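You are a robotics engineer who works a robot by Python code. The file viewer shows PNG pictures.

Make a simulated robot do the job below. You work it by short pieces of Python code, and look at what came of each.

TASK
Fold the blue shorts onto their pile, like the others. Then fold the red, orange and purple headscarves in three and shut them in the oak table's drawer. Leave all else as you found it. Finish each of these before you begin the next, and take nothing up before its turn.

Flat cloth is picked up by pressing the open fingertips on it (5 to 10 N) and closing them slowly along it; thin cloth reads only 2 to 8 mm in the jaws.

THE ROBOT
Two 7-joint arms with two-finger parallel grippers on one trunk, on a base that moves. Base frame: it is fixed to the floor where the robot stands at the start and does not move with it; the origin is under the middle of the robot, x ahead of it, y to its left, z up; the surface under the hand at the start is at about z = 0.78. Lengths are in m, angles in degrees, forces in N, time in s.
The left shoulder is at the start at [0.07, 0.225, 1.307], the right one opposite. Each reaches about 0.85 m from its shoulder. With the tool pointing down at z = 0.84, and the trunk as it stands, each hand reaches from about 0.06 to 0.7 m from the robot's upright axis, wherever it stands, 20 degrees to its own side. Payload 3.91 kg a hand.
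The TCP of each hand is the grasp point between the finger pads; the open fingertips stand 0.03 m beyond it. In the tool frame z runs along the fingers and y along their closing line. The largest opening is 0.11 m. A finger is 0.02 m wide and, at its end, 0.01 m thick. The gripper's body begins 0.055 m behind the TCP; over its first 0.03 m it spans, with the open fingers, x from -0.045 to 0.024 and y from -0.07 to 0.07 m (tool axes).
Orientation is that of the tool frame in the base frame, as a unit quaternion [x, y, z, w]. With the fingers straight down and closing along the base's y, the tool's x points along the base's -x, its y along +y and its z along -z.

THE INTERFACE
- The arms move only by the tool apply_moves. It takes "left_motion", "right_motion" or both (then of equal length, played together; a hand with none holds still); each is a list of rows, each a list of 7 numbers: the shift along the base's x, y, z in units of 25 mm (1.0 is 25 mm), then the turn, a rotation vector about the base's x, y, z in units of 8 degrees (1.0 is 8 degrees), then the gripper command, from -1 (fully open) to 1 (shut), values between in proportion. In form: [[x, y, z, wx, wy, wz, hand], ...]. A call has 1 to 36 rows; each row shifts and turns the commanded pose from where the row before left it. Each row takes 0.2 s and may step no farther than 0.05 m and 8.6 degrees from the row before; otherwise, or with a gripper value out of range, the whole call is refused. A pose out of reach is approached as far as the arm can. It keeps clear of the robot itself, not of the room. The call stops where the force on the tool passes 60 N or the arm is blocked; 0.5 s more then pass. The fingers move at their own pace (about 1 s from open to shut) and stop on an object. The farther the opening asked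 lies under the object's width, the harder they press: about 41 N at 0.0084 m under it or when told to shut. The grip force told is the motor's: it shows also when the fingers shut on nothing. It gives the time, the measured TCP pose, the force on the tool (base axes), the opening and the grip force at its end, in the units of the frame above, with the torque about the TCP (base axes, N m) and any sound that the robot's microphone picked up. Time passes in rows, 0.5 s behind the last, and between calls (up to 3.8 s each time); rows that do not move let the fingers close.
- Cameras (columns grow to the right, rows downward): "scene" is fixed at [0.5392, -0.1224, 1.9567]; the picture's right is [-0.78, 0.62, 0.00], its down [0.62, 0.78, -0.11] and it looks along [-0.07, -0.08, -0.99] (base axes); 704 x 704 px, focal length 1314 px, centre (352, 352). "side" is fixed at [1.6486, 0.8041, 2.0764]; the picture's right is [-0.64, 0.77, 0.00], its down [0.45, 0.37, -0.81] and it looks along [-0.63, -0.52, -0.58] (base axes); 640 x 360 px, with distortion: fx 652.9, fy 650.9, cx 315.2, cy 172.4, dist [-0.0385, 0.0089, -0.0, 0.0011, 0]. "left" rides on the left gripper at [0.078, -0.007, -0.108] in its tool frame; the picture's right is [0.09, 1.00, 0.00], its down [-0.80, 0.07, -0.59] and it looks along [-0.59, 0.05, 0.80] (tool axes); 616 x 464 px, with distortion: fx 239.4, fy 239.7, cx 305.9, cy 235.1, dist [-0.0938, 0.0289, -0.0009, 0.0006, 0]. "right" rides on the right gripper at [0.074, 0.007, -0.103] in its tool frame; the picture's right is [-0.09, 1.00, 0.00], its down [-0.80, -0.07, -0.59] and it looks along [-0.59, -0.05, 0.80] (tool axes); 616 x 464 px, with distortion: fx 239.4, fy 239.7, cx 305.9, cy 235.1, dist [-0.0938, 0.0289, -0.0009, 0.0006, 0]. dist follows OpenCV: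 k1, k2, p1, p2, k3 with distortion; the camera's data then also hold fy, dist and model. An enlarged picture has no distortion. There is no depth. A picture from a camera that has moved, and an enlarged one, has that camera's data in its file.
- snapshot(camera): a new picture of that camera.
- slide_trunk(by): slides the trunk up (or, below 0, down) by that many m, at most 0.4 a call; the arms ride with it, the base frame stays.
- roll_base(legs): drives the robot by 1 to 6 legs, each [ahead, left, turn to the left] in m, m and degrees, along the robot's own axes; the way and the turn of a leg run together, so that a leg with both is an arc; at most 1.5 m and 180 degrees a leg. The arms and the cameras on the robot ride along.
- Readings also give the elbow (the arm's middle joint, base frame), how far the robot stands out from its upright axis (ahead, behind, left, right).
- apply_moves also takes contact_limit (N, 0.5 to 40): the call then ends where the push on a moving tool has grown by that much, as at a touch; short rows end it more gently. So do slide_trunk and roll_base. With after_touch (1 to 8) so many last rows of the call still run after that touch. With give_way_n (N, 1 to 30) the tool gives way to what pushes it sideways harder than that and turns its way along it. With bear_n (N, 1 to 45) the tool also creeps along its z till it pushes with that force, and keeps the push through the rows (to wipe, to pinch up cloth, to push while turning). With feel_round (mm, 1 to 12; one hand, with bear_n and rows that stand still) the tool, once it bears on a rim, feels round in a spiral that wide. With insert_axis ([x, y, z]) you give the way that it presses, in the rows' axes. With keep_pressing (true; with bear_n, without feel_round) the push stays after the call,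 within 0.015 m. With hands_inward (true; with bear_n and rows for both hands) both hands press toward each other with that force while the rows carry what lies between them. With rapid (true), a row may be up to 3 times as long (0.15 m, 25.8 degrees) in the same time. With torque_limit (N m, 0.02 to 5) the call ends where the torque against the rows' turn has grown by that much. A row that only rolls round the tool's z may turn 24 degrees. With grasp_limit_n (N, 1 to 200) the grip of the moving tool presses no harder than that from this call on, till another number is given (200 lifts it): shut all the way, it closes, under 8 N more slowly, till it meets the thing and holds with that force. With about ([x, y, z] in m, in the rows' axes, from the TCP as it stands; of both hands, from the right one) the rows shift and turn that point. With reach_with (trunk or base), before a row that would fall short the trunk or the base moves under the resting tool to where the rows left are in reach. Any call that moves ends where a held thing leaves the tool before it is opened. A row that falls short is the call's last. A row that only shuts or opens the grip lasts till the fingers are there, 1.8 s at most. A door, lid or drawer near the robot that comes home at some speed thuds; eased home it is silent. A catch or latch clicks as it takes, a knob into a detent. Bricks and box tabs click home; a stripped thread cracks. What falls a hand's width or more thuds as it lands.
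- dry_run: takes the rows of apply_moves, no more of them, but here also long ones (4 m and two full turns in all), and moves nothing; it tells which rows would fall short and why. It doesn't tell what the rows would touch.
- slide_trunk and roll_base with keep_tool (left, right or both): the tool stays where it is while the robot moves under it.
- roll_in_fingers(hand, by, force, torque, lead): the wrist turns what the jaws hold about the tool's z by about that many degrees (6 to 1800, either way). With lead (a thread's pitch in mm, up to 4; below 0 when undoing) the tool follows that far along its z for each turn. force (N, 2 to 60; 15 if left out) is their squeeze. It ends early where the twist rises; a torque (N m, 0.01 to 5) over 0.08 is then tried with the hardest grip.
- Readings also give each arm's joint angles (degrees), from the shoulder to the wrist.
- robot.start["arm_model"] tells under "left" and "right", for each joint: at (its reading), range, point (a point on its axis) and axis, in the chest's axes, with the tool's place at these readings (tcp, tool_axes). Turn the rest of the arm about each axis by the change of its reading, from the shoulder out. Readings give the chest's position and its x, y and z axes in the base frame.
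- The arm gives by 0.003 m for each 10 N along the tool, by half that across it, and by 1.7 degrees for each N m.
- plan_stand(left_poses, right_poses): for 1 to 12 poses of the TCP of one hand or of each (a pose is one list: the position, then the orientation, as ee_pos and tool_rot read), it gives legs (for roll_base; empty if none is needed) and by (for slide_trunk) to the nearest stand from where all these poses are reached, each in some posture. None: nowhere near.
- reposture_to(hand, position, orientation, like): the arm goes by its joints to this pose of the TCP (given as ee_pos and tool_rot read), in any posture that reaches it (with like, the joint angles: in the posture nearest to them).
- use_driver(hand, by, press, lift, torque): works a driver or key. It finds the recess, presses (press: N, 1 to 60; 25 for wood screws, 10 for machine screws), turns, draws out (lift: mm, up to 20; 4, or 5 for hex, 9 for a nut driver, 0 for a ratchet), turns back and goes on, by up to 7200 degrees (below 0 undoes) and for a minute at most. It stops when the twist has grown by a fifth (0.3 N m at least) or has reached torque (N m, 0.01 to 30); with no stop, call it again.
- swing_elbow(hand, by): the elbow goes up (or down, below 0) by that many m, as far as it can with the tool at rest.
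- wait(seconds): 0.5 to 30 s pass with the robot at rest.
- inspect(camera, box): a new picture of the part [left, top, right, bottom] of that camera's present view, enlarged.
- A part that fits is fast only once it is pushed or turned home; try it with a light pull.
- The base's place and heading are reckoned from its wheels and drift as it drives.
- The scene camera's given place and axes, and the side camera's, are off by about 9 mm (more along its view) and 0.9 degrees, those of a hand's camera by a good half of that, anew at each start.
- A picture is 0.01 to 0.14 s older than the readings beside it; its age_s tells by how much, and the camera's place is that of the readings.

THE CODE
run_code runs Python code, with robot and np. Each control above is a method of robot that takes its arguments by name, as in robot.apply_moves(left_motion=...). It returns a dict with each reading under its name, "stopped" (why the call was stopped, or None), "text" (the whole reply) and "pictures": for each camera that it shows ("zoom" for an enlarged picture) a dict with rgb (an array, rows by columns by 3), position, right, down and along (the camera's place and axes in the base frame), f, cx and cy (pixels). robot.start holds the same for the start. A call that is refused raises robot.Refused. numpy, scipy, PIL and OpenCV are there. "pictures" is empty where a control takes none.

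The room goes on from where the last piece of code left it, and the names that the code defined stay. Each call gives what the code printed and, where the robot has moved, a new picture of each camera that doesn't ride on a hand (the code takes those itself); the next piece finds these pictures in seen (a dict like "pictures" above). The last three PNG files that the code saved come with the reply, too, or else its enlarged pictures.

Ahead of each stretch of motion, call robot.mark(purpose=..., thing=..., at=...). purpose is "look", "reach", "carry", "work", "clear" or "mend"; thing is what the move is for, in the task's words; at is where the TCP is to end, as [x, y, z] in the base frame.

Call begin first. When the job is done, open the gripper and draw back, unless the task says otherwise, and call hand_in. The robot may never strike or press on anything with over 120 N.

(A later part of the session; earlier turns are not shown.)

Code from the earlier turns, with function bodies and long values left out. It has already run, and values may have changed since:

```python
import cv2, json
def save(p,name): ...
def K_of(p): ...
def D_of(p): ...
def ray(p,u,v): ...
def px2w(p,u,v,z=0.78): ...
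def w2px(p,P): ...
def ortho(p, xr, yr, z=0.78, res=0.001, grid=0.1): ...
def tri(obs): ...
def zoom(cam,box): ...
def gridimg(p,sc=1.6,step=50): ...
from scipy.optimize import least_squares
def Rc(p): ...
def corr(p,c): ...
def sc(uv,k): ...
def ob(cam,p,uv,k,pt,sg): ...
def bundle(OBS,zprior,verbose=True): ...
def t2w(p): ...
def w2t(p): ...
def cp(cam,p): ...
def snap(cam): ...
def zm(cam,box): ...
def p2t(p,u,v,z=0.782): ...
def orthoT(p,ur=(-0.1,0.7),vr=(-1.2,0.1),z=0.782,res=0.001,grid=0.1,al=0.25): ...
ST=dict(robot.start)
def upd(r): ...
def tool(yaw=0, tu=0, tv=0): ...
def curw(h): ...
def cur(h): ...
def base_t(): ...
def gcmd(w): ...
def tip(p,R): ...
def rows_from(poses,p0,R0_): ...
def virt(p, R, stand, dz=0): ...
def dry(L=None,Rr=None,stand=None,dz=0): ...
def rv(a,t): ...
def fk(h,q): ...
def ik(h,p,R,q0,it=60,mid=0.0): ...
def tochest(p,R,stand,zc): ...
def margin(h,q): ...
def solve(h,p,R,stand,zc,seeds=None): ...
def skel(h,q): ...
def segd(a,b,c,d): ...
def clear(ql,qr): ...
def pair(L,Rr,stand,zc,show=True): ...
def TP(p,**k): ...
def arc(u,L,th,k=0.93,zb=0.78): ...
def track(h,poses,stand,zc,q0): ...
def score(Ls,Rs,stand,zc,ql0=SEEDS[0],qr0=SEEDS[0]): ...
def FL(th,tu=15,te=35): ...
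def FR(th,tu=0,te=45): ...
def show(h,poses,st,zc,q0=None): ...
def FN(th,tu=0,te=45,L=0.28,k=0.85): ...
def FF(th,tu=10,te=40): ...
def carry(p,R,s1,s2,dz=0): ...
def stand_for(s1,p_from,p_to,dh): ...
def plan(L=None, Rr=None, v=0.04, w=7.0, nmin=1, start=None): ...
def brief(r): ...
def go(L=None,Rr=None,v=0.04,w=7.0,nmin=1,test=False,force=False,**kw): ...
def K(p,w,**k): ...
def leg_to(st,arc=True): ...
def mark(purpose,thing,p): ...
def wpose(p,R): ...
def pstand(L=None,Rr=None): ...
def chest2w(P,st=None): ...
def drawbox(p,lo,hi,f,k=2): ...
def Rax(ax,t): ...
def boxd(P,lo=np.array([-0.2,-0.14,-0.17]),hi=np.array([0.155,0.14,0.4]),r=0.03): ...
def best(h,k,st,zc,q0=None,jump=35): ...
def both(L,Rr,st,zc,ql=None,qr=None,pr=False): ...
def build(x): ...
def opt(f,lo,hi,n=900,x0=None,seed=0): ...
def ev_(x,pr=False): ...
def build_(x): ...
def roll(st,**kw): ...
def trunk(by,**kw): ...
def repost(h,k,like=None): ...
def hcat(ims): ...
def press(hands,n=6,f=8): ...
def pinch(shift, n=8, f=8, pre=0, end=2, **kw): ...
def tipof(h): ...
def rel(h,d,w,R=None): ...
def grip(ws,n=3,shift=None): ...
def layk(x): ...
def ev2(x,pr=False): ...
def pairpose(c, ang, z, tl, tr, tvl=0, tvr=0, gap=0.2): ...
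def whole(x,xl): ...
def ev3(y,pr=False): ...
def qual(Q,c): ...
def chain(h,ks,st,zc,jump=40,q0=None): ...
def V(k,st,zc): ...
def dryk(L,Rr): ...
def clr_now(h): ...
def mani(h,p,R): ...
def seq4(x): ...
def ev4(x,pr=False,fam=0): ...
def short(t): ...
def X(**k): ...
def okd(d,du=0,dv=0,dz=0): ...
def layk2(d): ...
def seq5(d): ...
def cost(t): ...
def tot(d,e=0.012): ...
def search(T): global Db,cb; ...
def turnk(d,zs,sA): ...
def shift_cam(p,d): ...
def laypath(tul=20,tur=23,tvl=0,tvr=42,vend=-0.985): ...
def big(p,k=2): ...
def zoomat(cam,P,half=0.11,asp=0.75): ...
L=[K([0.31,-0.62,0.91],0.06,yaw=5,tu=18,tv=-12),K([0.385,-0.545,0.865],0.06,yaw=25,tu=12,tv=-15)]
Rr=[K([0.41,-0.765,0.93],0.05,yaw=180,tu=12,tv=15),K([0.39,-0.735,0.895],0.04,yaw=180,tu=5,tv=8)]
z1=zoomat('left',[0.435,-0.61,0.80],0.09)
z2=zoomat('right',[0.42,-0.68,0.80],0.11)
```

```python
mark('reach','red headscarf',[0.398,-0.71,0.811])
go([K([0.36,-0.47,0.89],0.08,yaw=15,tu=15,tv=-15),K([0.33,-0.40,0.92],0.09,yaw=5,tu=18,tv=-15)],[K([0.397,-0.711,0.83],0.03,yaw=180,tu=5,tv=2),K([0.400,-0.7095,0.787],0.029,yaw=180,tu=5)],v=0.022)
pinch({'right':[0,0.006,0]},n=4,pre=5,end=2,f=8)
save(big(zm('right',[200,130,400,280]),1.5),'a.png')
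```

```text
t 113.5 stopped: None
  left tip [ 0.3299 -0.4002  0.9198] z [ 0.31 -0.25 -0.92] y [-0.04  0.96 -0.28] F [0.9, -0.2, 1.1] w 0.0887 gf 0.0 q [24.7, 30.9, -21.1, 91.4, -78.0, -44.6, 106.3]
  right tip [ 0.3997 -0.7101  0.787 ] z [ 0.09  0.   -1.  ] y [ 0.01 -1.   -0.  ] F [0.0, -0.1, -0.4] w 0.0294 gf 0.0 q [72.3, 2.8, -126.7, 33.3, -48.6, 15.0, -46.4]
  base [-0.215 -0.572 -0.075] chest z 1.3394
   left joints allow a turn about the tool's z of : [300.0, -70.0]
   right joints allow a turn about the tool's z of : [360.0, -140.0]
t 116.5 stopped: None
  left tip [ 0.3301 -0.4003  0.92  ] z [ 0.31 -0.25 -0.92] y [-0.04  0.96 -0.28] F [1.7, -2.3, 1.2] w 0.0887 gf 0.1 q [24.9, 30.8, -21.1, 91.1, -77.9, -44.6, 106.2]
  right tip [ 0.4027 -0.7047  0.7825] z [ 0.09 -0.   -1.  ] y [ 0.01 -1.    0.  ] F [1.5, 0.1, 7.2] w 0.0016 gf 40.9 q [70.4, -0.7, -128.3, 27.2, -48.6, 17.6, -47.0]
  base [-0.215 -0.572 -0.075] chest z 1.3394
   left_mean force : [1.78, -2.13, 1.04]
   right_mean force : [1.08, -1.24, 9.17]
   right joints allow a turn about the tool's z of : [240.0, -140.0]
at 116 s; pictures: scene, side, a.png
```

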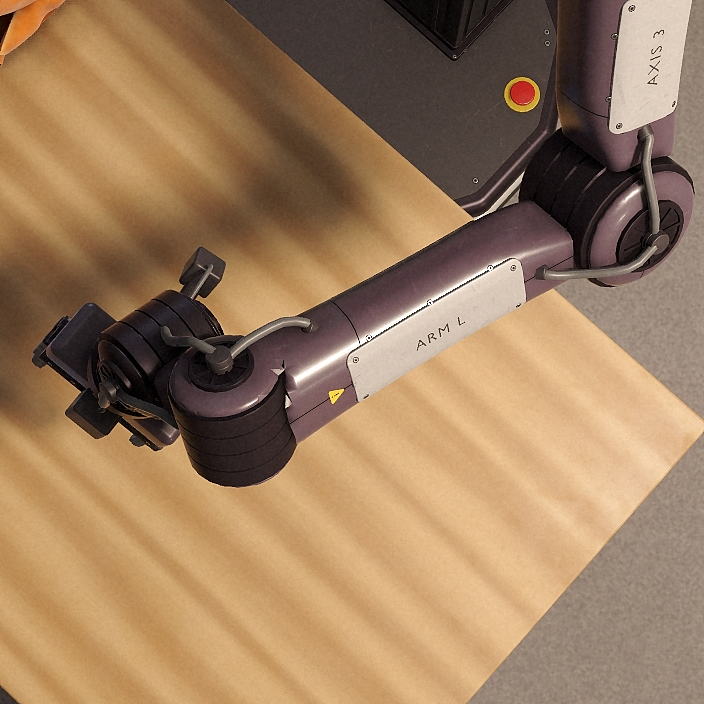

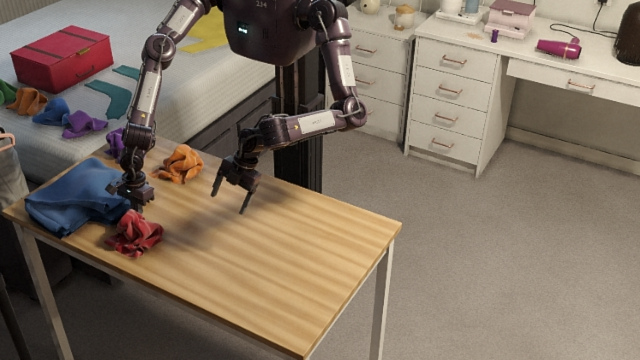

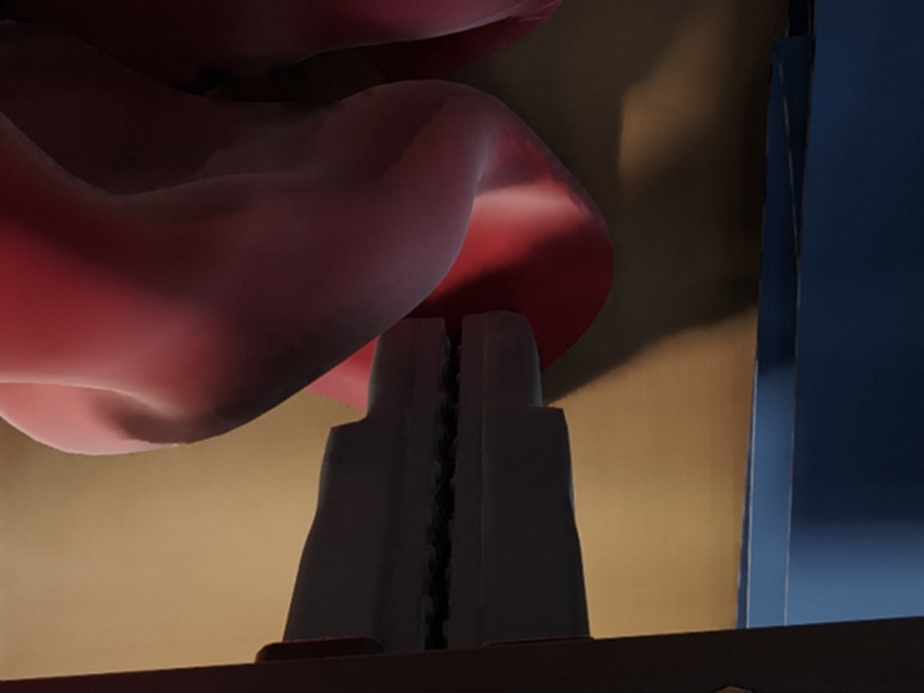

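```python
Rr=[K([0.41,-0.69,0.87],0,yaw=180,tu=8,tv=5),K([0.41,-0.65,1.02],0,yaw=180,tu=15,tv=15),K([0.38,-0.61,1.2],0,yaw=180,tu=25,tv=28),K([0.35,-0.59,1.36],0,yaw=180,tu=30,tv=38)]
mark('work','red headscarf',Rr[-1][0])
go(None,Rr,v=0.035)
save(big(zm('side',[60,20,330,300])),'a.png');save(hcat([snap('left')['rgb'],snap('right')['rgb']]),'b.png')
```

```text
t 121.2 stopped: None
  left tip [ 0.3302 -0.4008  0.92  ] z [ 0.31 -0.25 -0.92] y [-0.04  0.96 -0.28] F [0.4, 0.5, 1.1] w 0.0887 gf 0.1 q [24.8, 30.8, -21.1, 91.1, -77.9, -44.6, 106.1]
  right tip [ 0.3479 -0.5902  1.3569] z [ 0.46  0.59 -0.66] y [ 0.16 -0.79 -0.59] F [-2.6, 1.2, -1.5] w 0.0016 gf 40.7 q [118.1, 43.4, -85.0, 102.7, -60.0, 13.3, -16.5]
  base [-0.215 -0.572 -0.075] chest z 1.3397
   right joints allow a turn about the tool's z of : [190.0, -180.0]
at 123 s; pictures: scene, side, a.png, b.png
```

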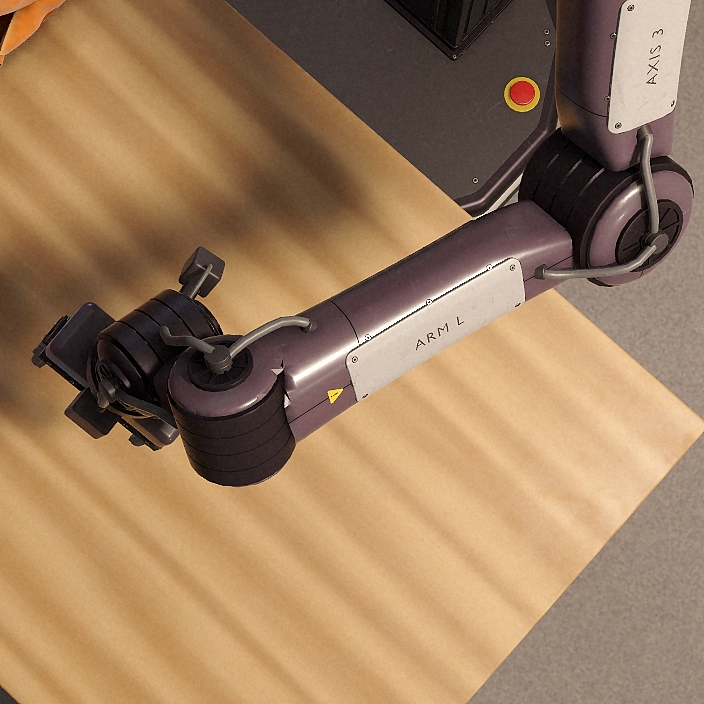

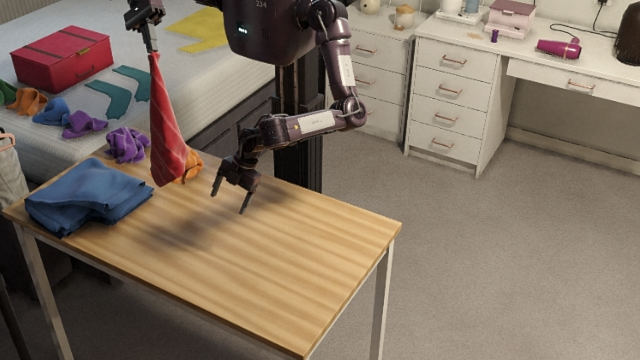

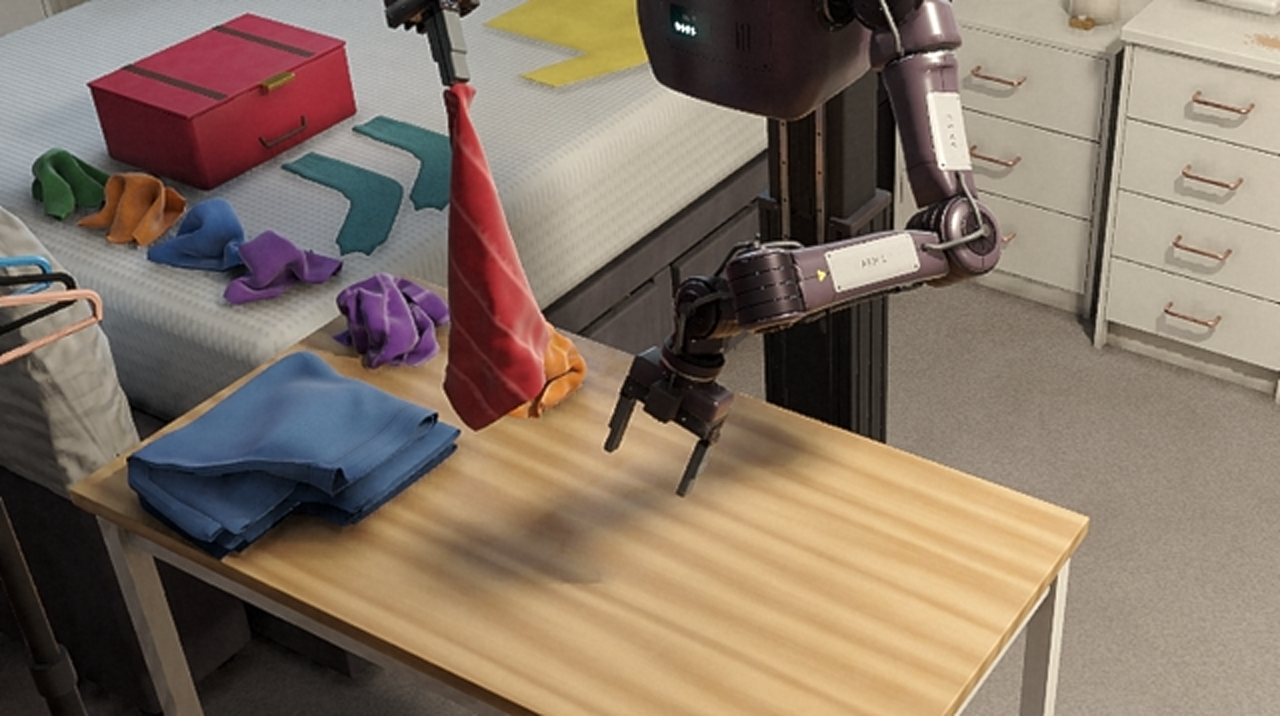

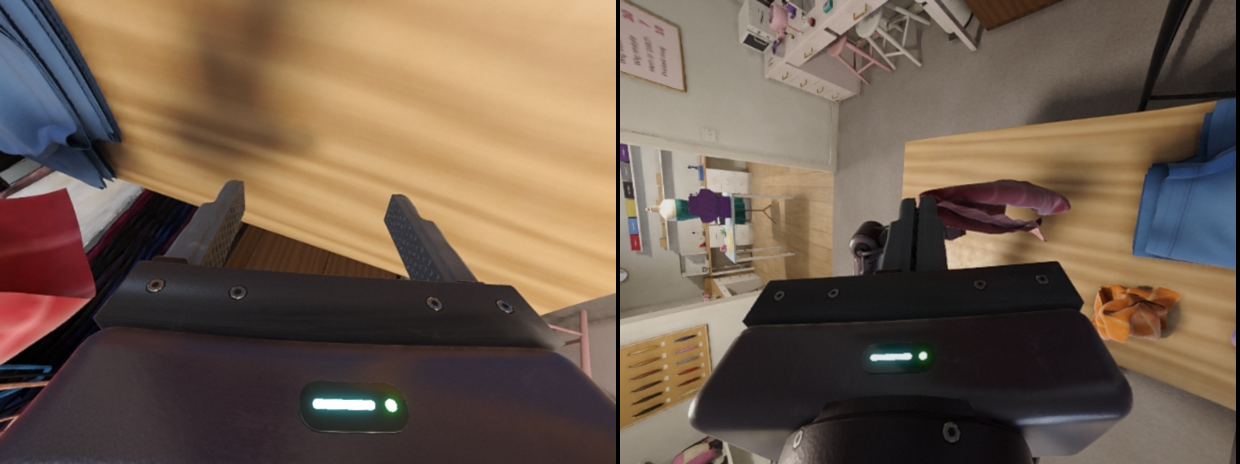

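```python
zs=zm('side',[120,90,220,200]);zr=zm('right',[290,160,470,260]);zl=zm('left',[0,150,200,400])
save(big(zs),'a.png');save(big(zr),'b.png');save(big(zl),'c.png')
```

```text
at 126 s; pictures: a.png, b.png, c.png
```

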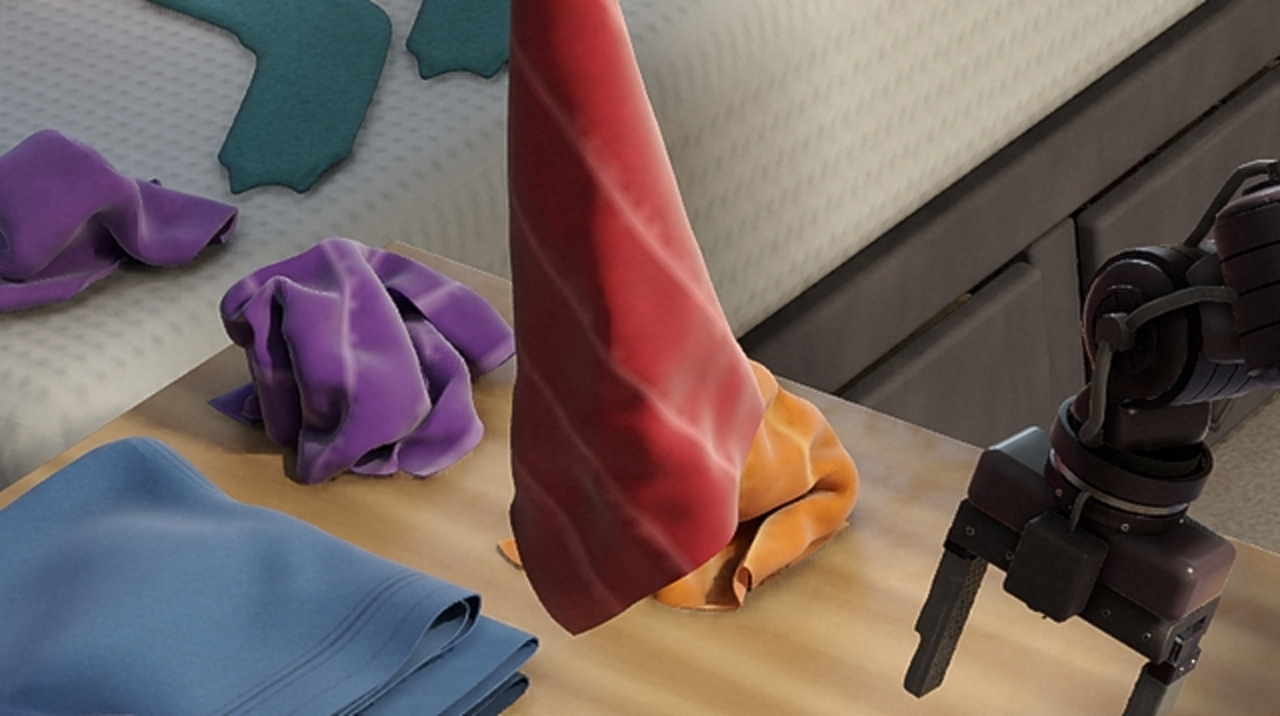

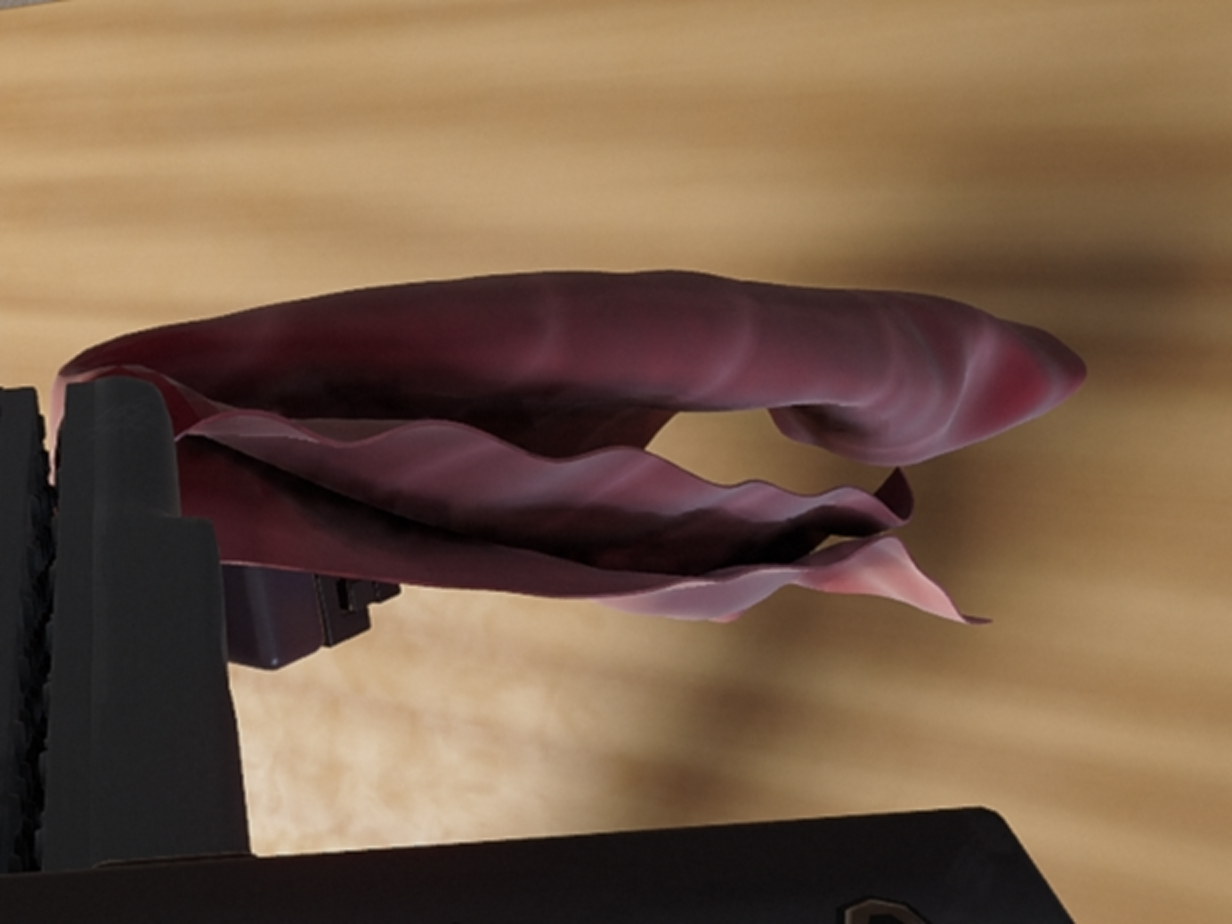

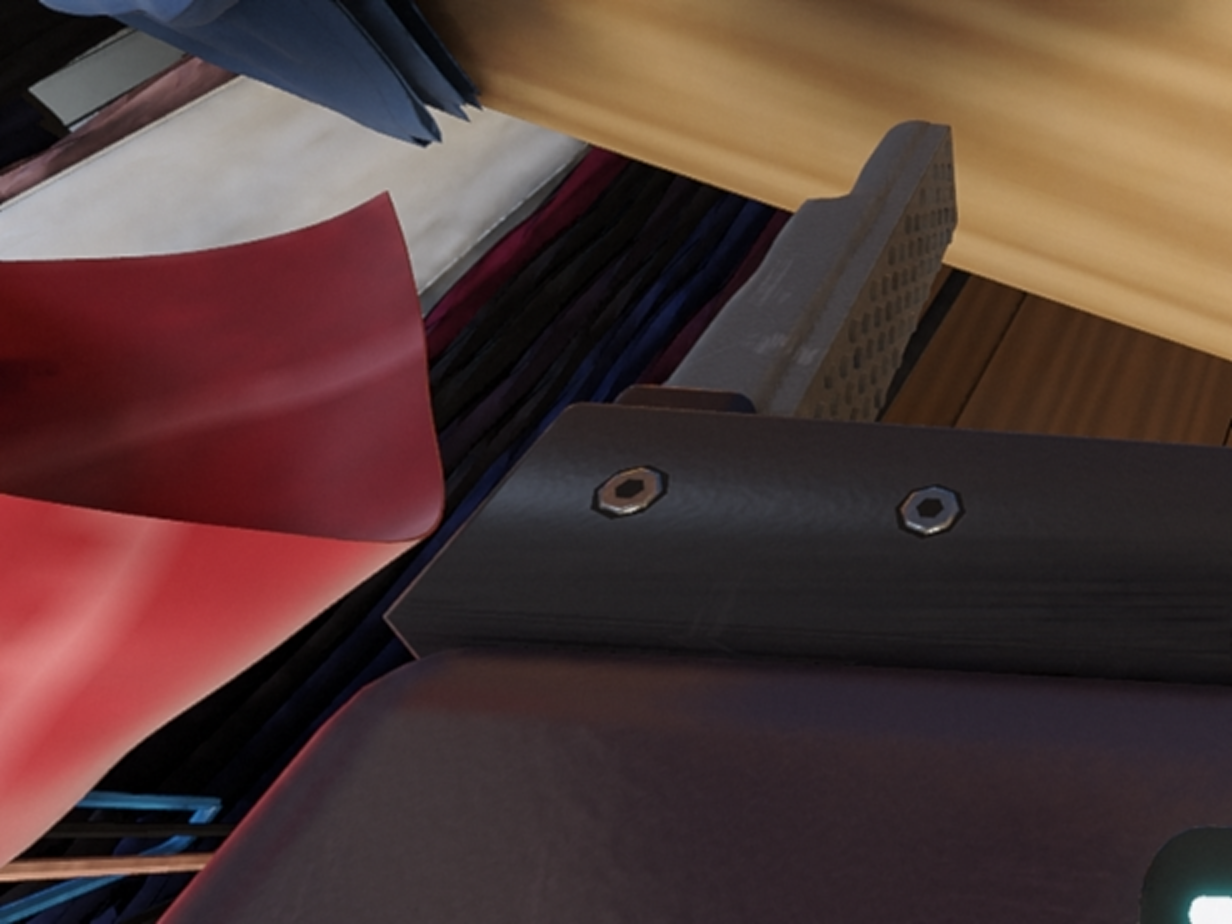

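```python
Xp,e=tri([(zs,*sc((575,633),2)),(zl,*sc((388,192),2))]);print('lowest',w2t(Xp).round(3),e,'dist from grip',np.linalg.norm(w2t(Xp)-tipof('right')))
print('right cam',w2t(zr['position']).round(3),'left cam',w2t(zl['position']).round(3))
for uv in [(990,622),(900,467),(895,535),(730,620),(1085,372)]:
    print(uv,[ (z,p2t(zr,*sc(uv,2),z)[:2].round(3).tolist()) for z in (1.10,1.05,1.0)])
save(big(zm('scene',[0,0,300,300]),1),'a.png')
```

```text
lowest [ 0.396 -0.6    0.943] [array([0.8, 2.2]), array([-5.6,  0.7])] dist from grip 0.41710097437447846
right cam [ 0.357 -0.699  1.486] left cam [ 0.223 -0.389  1.023]
(990, 622) [(1.1, [0.323, -0.637]), (1.05, [0.319, -0.629]), (1.0, [0.315, -0.621])]
(900, 467) [(1.1, [0.355, -0.614]), (1.05, [0.355, -0.603]), (1.0, [0.354, -0.592])]
(895, 535) [(1.1, [0.34, -0.615]), (1.05, [0.338, -0.605]), (1.0, [0.335, -0.594])]
(730, 620) [(1.1, [0.316, -0.582]), (1.05, [0.31, -0.567]), (1.0, [0.305, -0.552])]
(1085, 372) [(1.1, [0.377, -0.647]), (1.05, [0.38, -0.64]), (1.0, [0.383, -0.633])]
at 126 s; pictures: a.png
```

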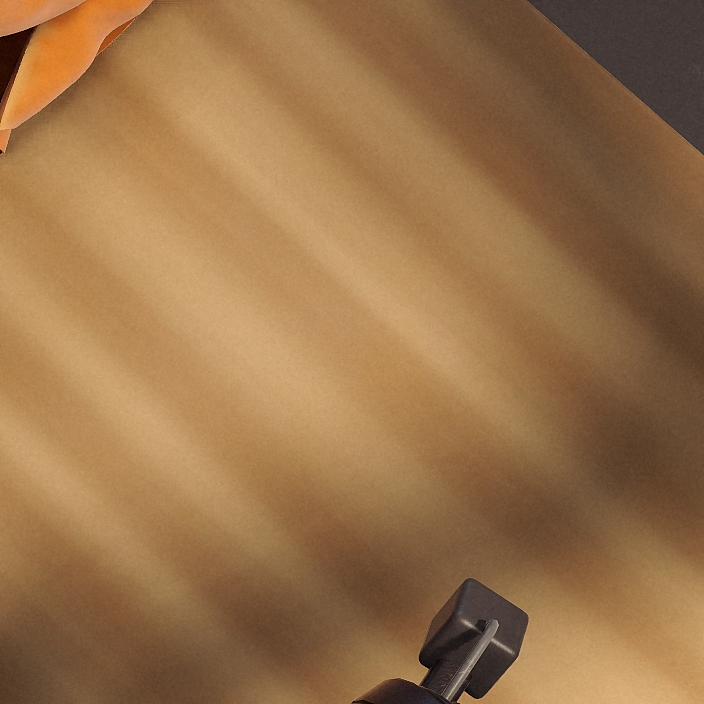

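```python
def frame(z,x):
    z=np.array(z,float);z/=np.linalg.norm(z);x=np.array(x,float);x=x-z*(x@z);x/=np.linalg.norm(x);return np.stack([x,np.cross(z,x),z],1)
def KF(p,w,z,x): R=frame(z,x);return (tip(p,R),R,w)
def KR(p,w,R): return (tip(p,R),R,w)
Rr=[K([0.35,-0.59,1.357],0,yaw=180-67,tu=27,tv=35),K([0.35,-0.59,1.357],0,yaw=180-135,tu=24,tv=32)]
L=[K([0.28,-0.42,0.98],0.07,yaw=-15,tu=42,tv=-30),KF([0.245,-0.47,1.06],0.06,[0.81,-0.59,-0.1],[0,0,-1])]
mark('reach','red headscarf',L[-1][0])
go(L,Rr,v=0.03,w=7)
upd(robot.wait(seconds=1.0))
zs=zm('side',[110,60,240,200]);save(big(zs),'a.png');save(hcat([snap('left')['rgb'],snap('right')['rgb']]),'b.png')
```

```text
t 131.3 stopped: None
  left tip [ 0.2451 -0.4697  1.0596] z [ 0.8  -0.59 -0.1 ] y [ 0.59  0.81 -0.  ] F [-0.8, -1.8, 3.0] w 0.0616 gf 0.1 q [-29.3, 41.9, -13.2, 127.7, -3.0, 0.8, 26.8]
  right tip [ 0.3504 -0.5888  1.357 ] z [ 0.38  0.52 -0.77] y [-0.73  0.68  0.09] F [-0.4, 1.5, -1.5] w 0.0016 gf 41.3 q [117.5, 35.1, -81.4, 91.8, -72.3, 17.5, 113.4]
  base [-0.215 -0.572 -0.075] chest z 1.3399
   left joints allow a turn about the tool's z of : [210.0, -160.0]
   right joints allow a turn about the tool's z of : [60.0, -320.0]
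at 135 s; pictures: scene, side, a.png, b.png
```

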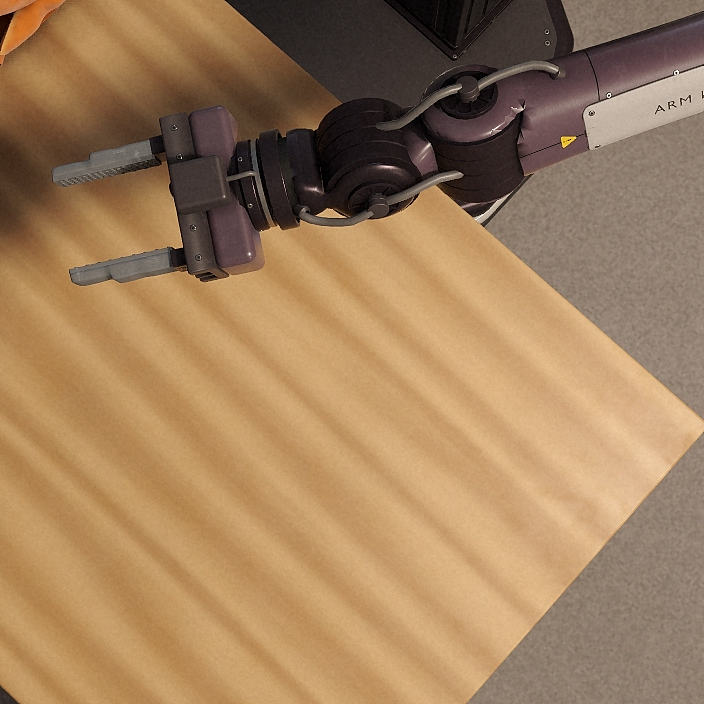

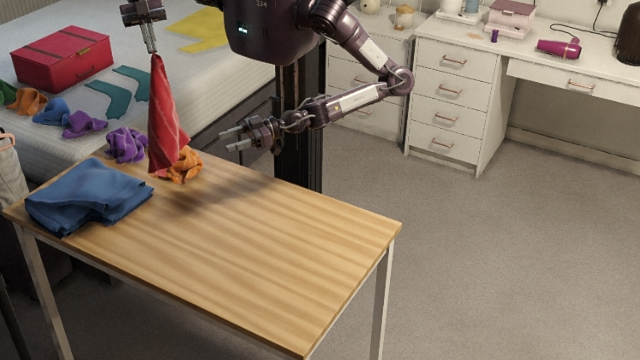

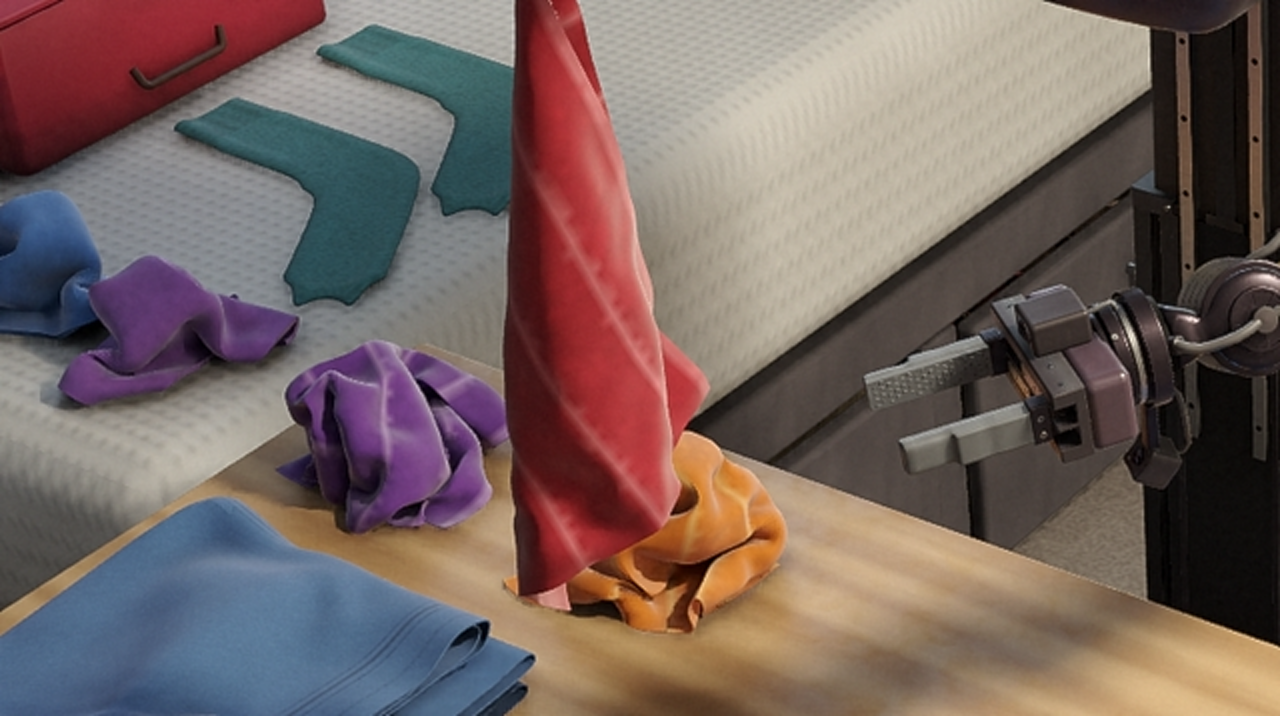

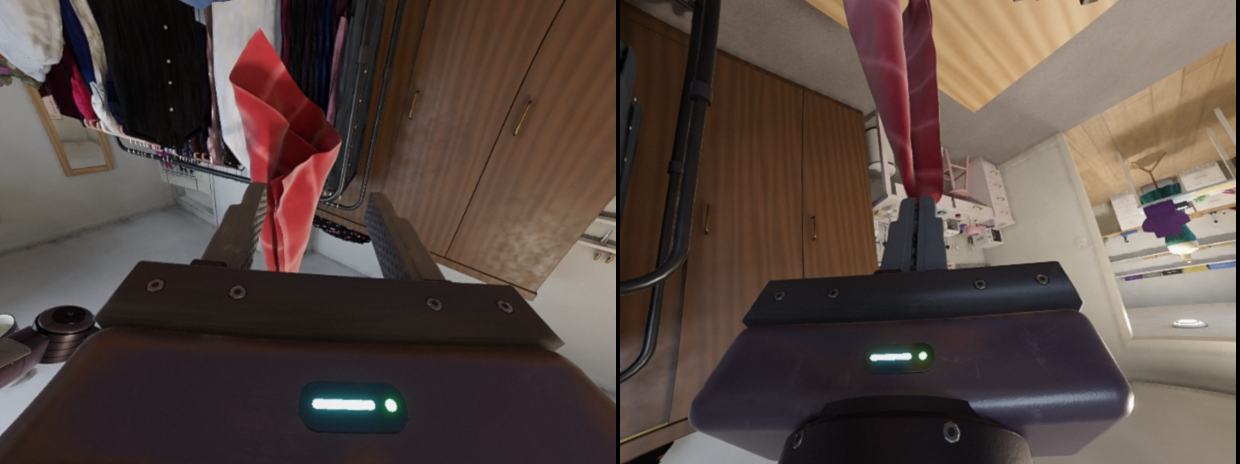

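```python
zl=zm('left',[205,90,365,270]);zs=zm('side',[150,105,220,175])
save(big(zl),'a.png');save(big(zs),'b.png')
print(w2t(zl['position']))
```

```text
[ 0.12706352 -0.39831972  1.00207103]
at 135 s; pictures: a.png, b.png
```

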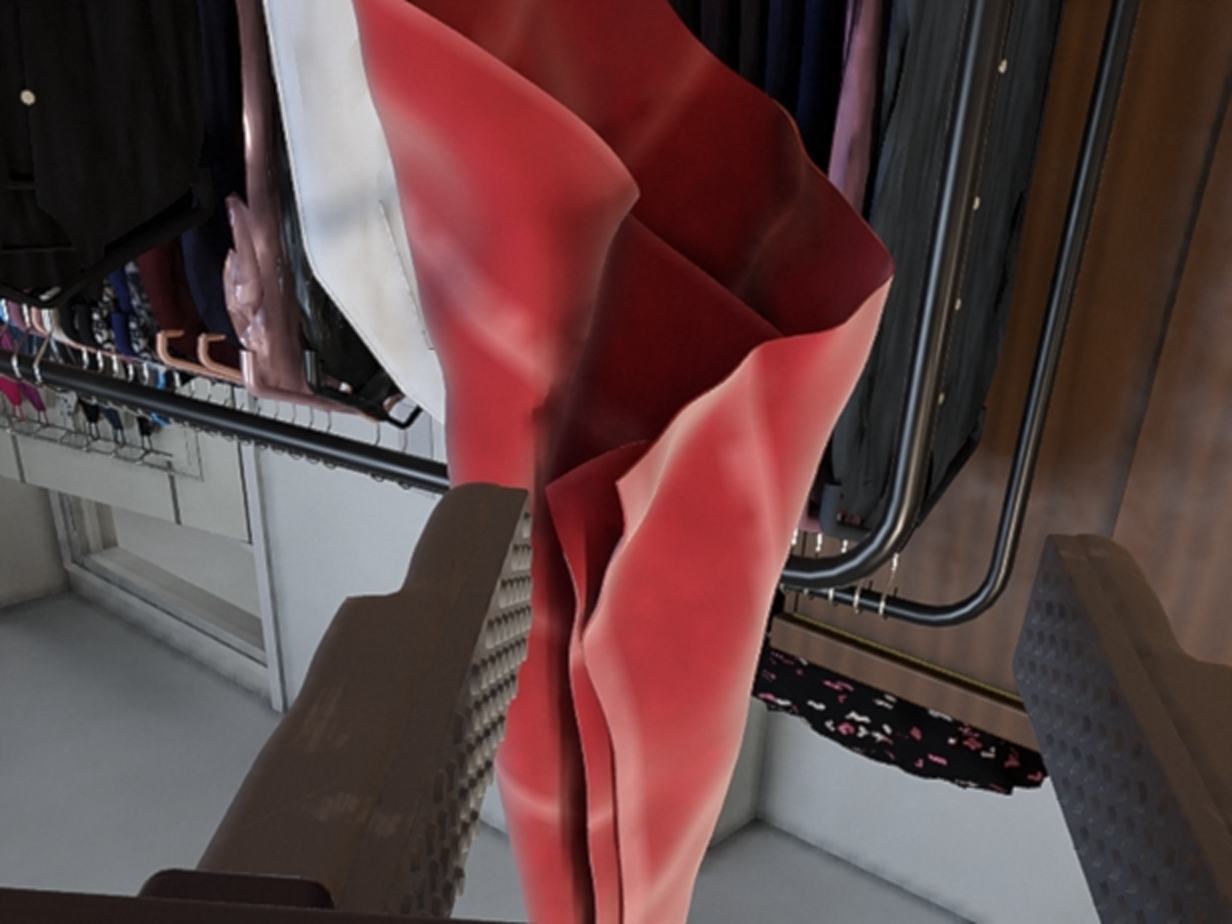

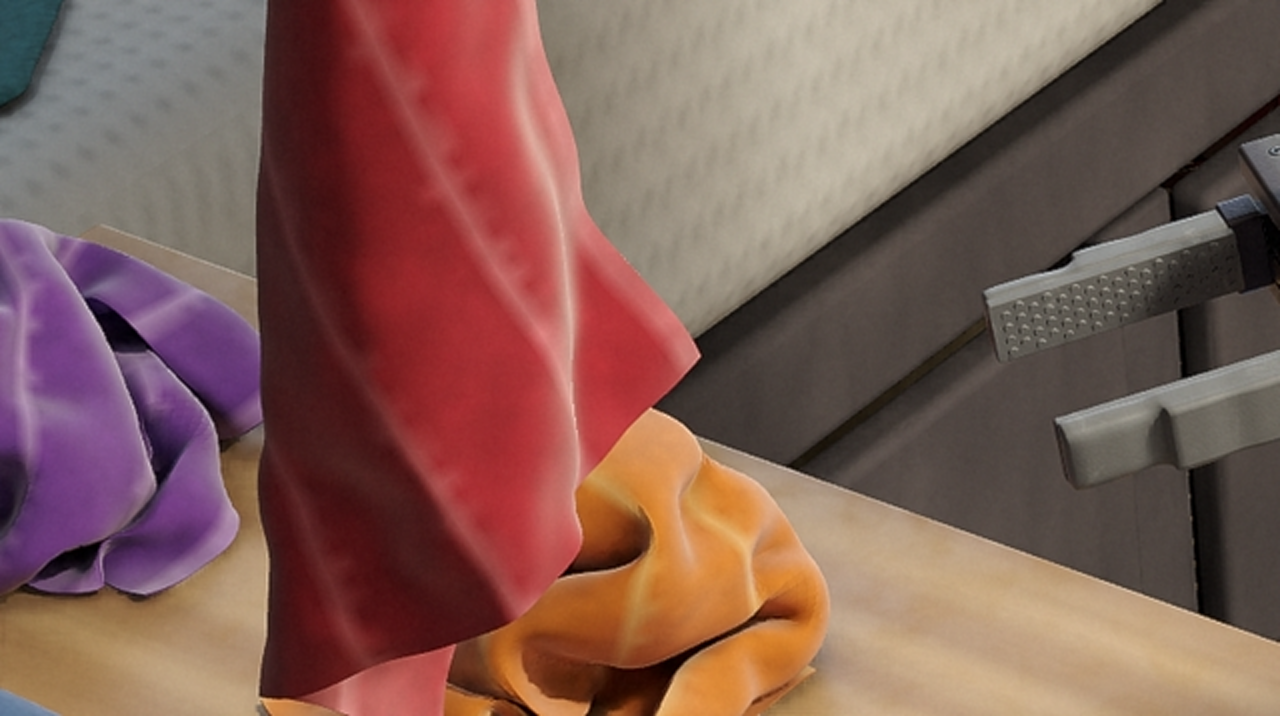

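```python
def fpt(h,x,y,z=0.03):
    p,R=cur(h);return t2w(p+R@np.array([x,y,z]))
def fitshift(p,obs,k=2):
    f=lambda d:np.concatenate([w2px(shift_cam(p,[d[0],d[1],0]),P)-sc(uv,k) for P,uv in obs]+[np.array(d)*20])
    d=least_squares(f,[0,0]).x;print('shift',d.round(4),f(d).round(1));return np.array([d[0],d[1],0])
hw=ST['left_width']/2
dS=fitshift(zs,[(fpt('left',-.01,-hw),(984,293)),(fpt('left',.01,-hw),(1001,361))])
zs_=shift_cam(zs,dS)
for nme,a_,b_ in [('P1',(617,480),(700,352)),('e1',(585,650),(585,205)),('e2',(755,348),(577,490)),('e2b',(690,405),(630,430))]:
    Xp,e=tri([(zl,*sc(a_,2)),(zs_,*sc(b_,2))]);print(nme,w2t(Xp).round(3),e)
    if nme=='P1': P1=w2t(Xp)
print('P2 ray',[p2t(zl,*sc((547,487),2),z).round(3) for z in (1.05,1.06,1.07)])
```

```text
shift [-0.0034  0.0047] [ 1.2  2.6 -1.2 -2.6 -0.1  0.1]
P1 [ 0.298 -0.541  1.075] [array([ 0.3, -0.3]), array([ 0.1, -0.2])]
e1 [ 0.314 -0.562  1.125] [array([0.1, 0. ]), array([0.1, 0.1])]
e2 [ 0.349 -0.545  1.057] [array([ 1. , -1.2]), array([-0. , -1.1])]
e2b [ 0.326 -0.544  1.065] [array([ 1.9, -2.7]), array([ 0.1, -2.3])]
P2 ray [array([ 0.23 , -0.495,  1.05 ]), array([ 0.251, -0.515,  1.06 ]), array([ 0.273, -0.536,  1.07 ])]
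at 135 s; pictures: none, as the robot has not moved
```

```python
zt=np.array([0.965,-0.26,0.0]);Rg=frame(zt,[0,-0.12,-1]);G=np.array([0.319,-0.5465,1.078])
print(Rg.round(2))
mark('reach','red headscarf',tip(G,Rg))
go([KR(G-0.07*zt+0.022*Rg[:,1]+[0,0,-0.005],0.04,frame([0.92,-0.38,-0.03],[0,-0.05,-1])),KR(G-0.032*zt+0.012*Rg[:,1],0.034,Rg)],v=0.02)
zl=zm('left',[225,120,385,240]);zs=zm('side',[150,105,220,175])
save(big(zl),'a.png');save(big(zs),'b.png')
```

```text
[[-0.03  0.26  0.97]
 [-0.11  0.96 -0.26]
 [-0.99 -0.12  0.  ]]
t 136.7 stopped: None
  left tip [ 0.2905 -0.5265  1.077 ] z [ 0.97 -0.26 -0.  ] y [ 0.26  0.96 -0.12] F [-1.7, -3.3, 3.8] w 0.0335 gf 0.0 q [-21.8, 12.0, -30.9, 121.1, 18.1, -5.5, 3.5]
  right tip [ 0.3499 -0.5901  1.3568] z [ 0.38  0.52 -0.77] y [-0.73  0.68  0.09] F [-0.4, 2.5, -1.3] w 0.0016 gf 40.8 q [117.5, 35.2, -81.3, 92.0, -72.3, 17.4, 113.4]
  base [-0.215 -0.572 -0.075] chest z 1.3399
   left joints allow a turn about the tool's z of : [190.0, -100.0]
at 138 s; pictures: scene, side, a.png, b.png
```

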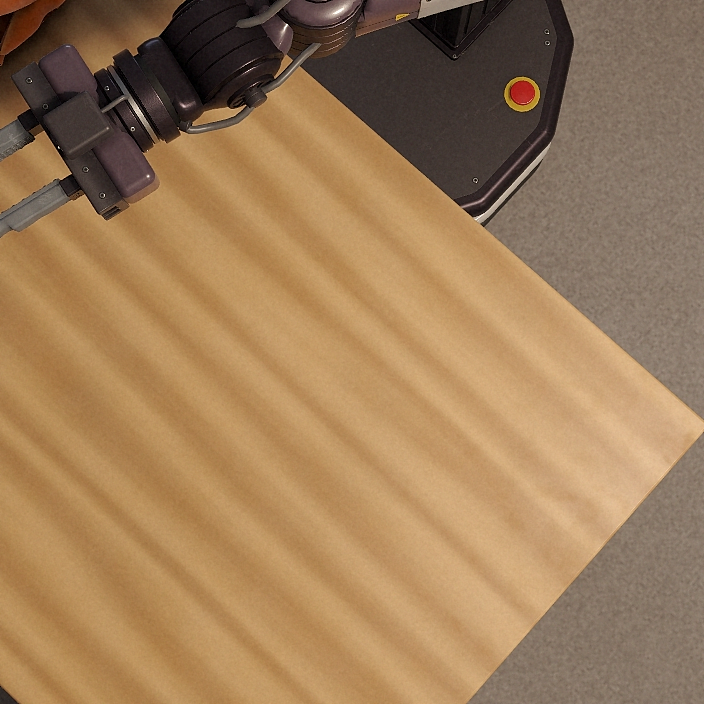

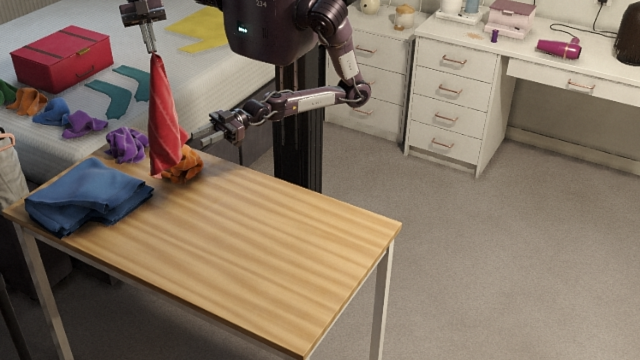

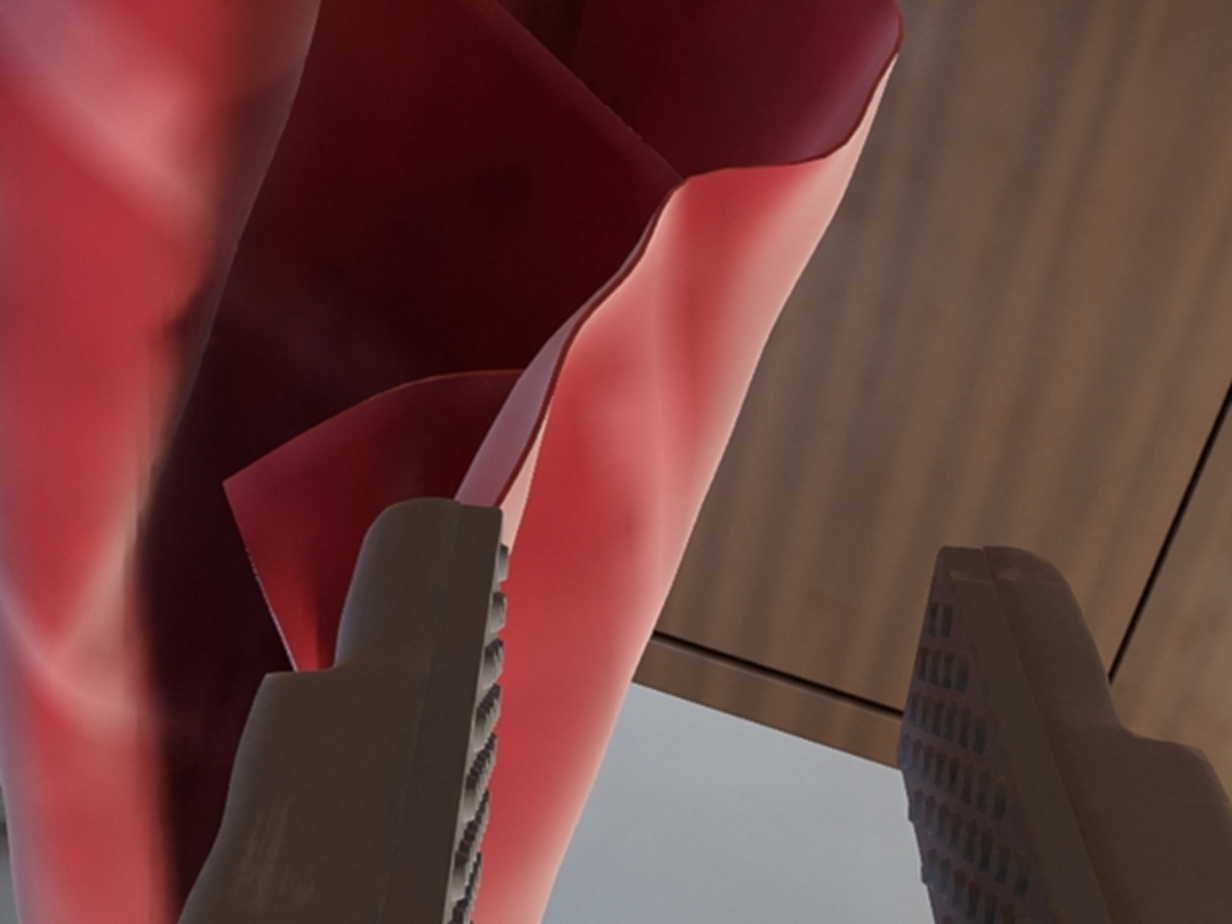

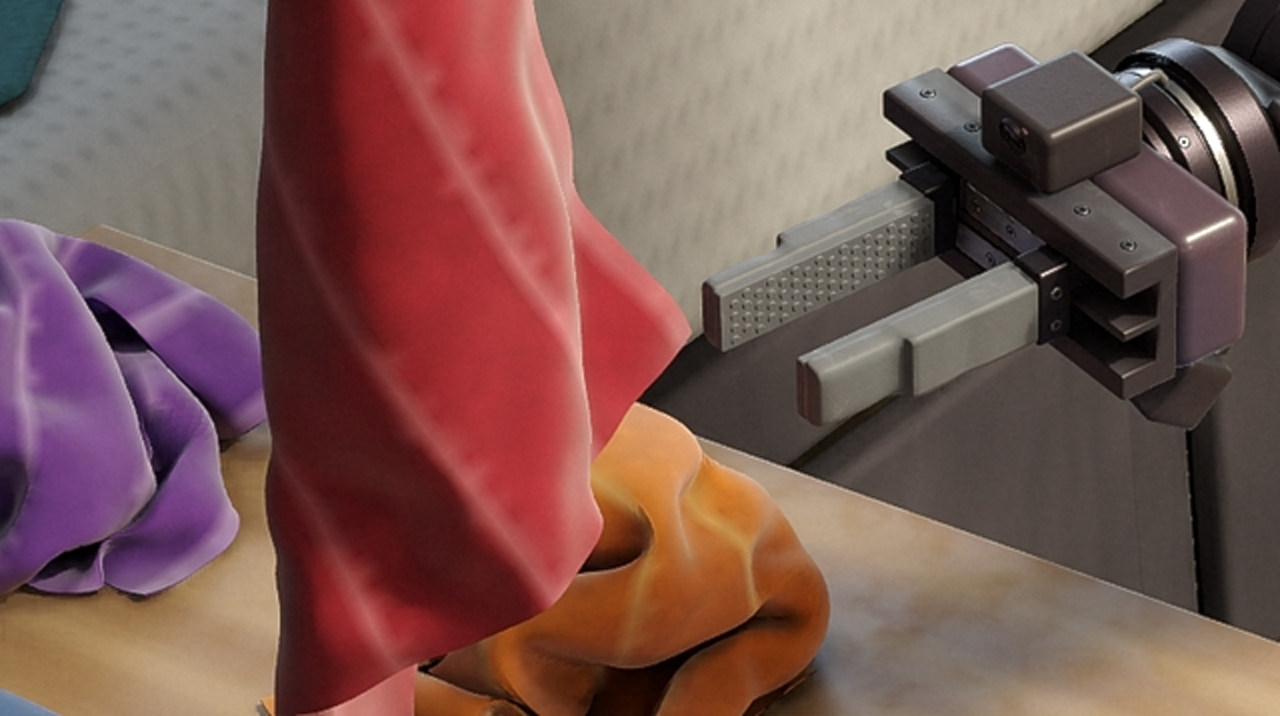

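```python
ims=[];ZZ=[]
for i in range(4):
    a_=zm('left',[235,140,345,225]);b_=zm('side',[170,125,205,150]);ZZ.append((a_,b_))
    ims.append(np.vstack([cv2.resize(a_['rgb'],(400,300)),cv2.resize(b_['rgb'],(400,224))]))
    if i<3: upd(robot.wait(seconds=0.6))
save(hcat(ims),'a.png');zl,zs=ZZ[-1];save(big(zl),'b.png');save(big(zs),'c.png')
```

```text
at 141 s; pictures: scene, side, a.png, b.png, c.png
```

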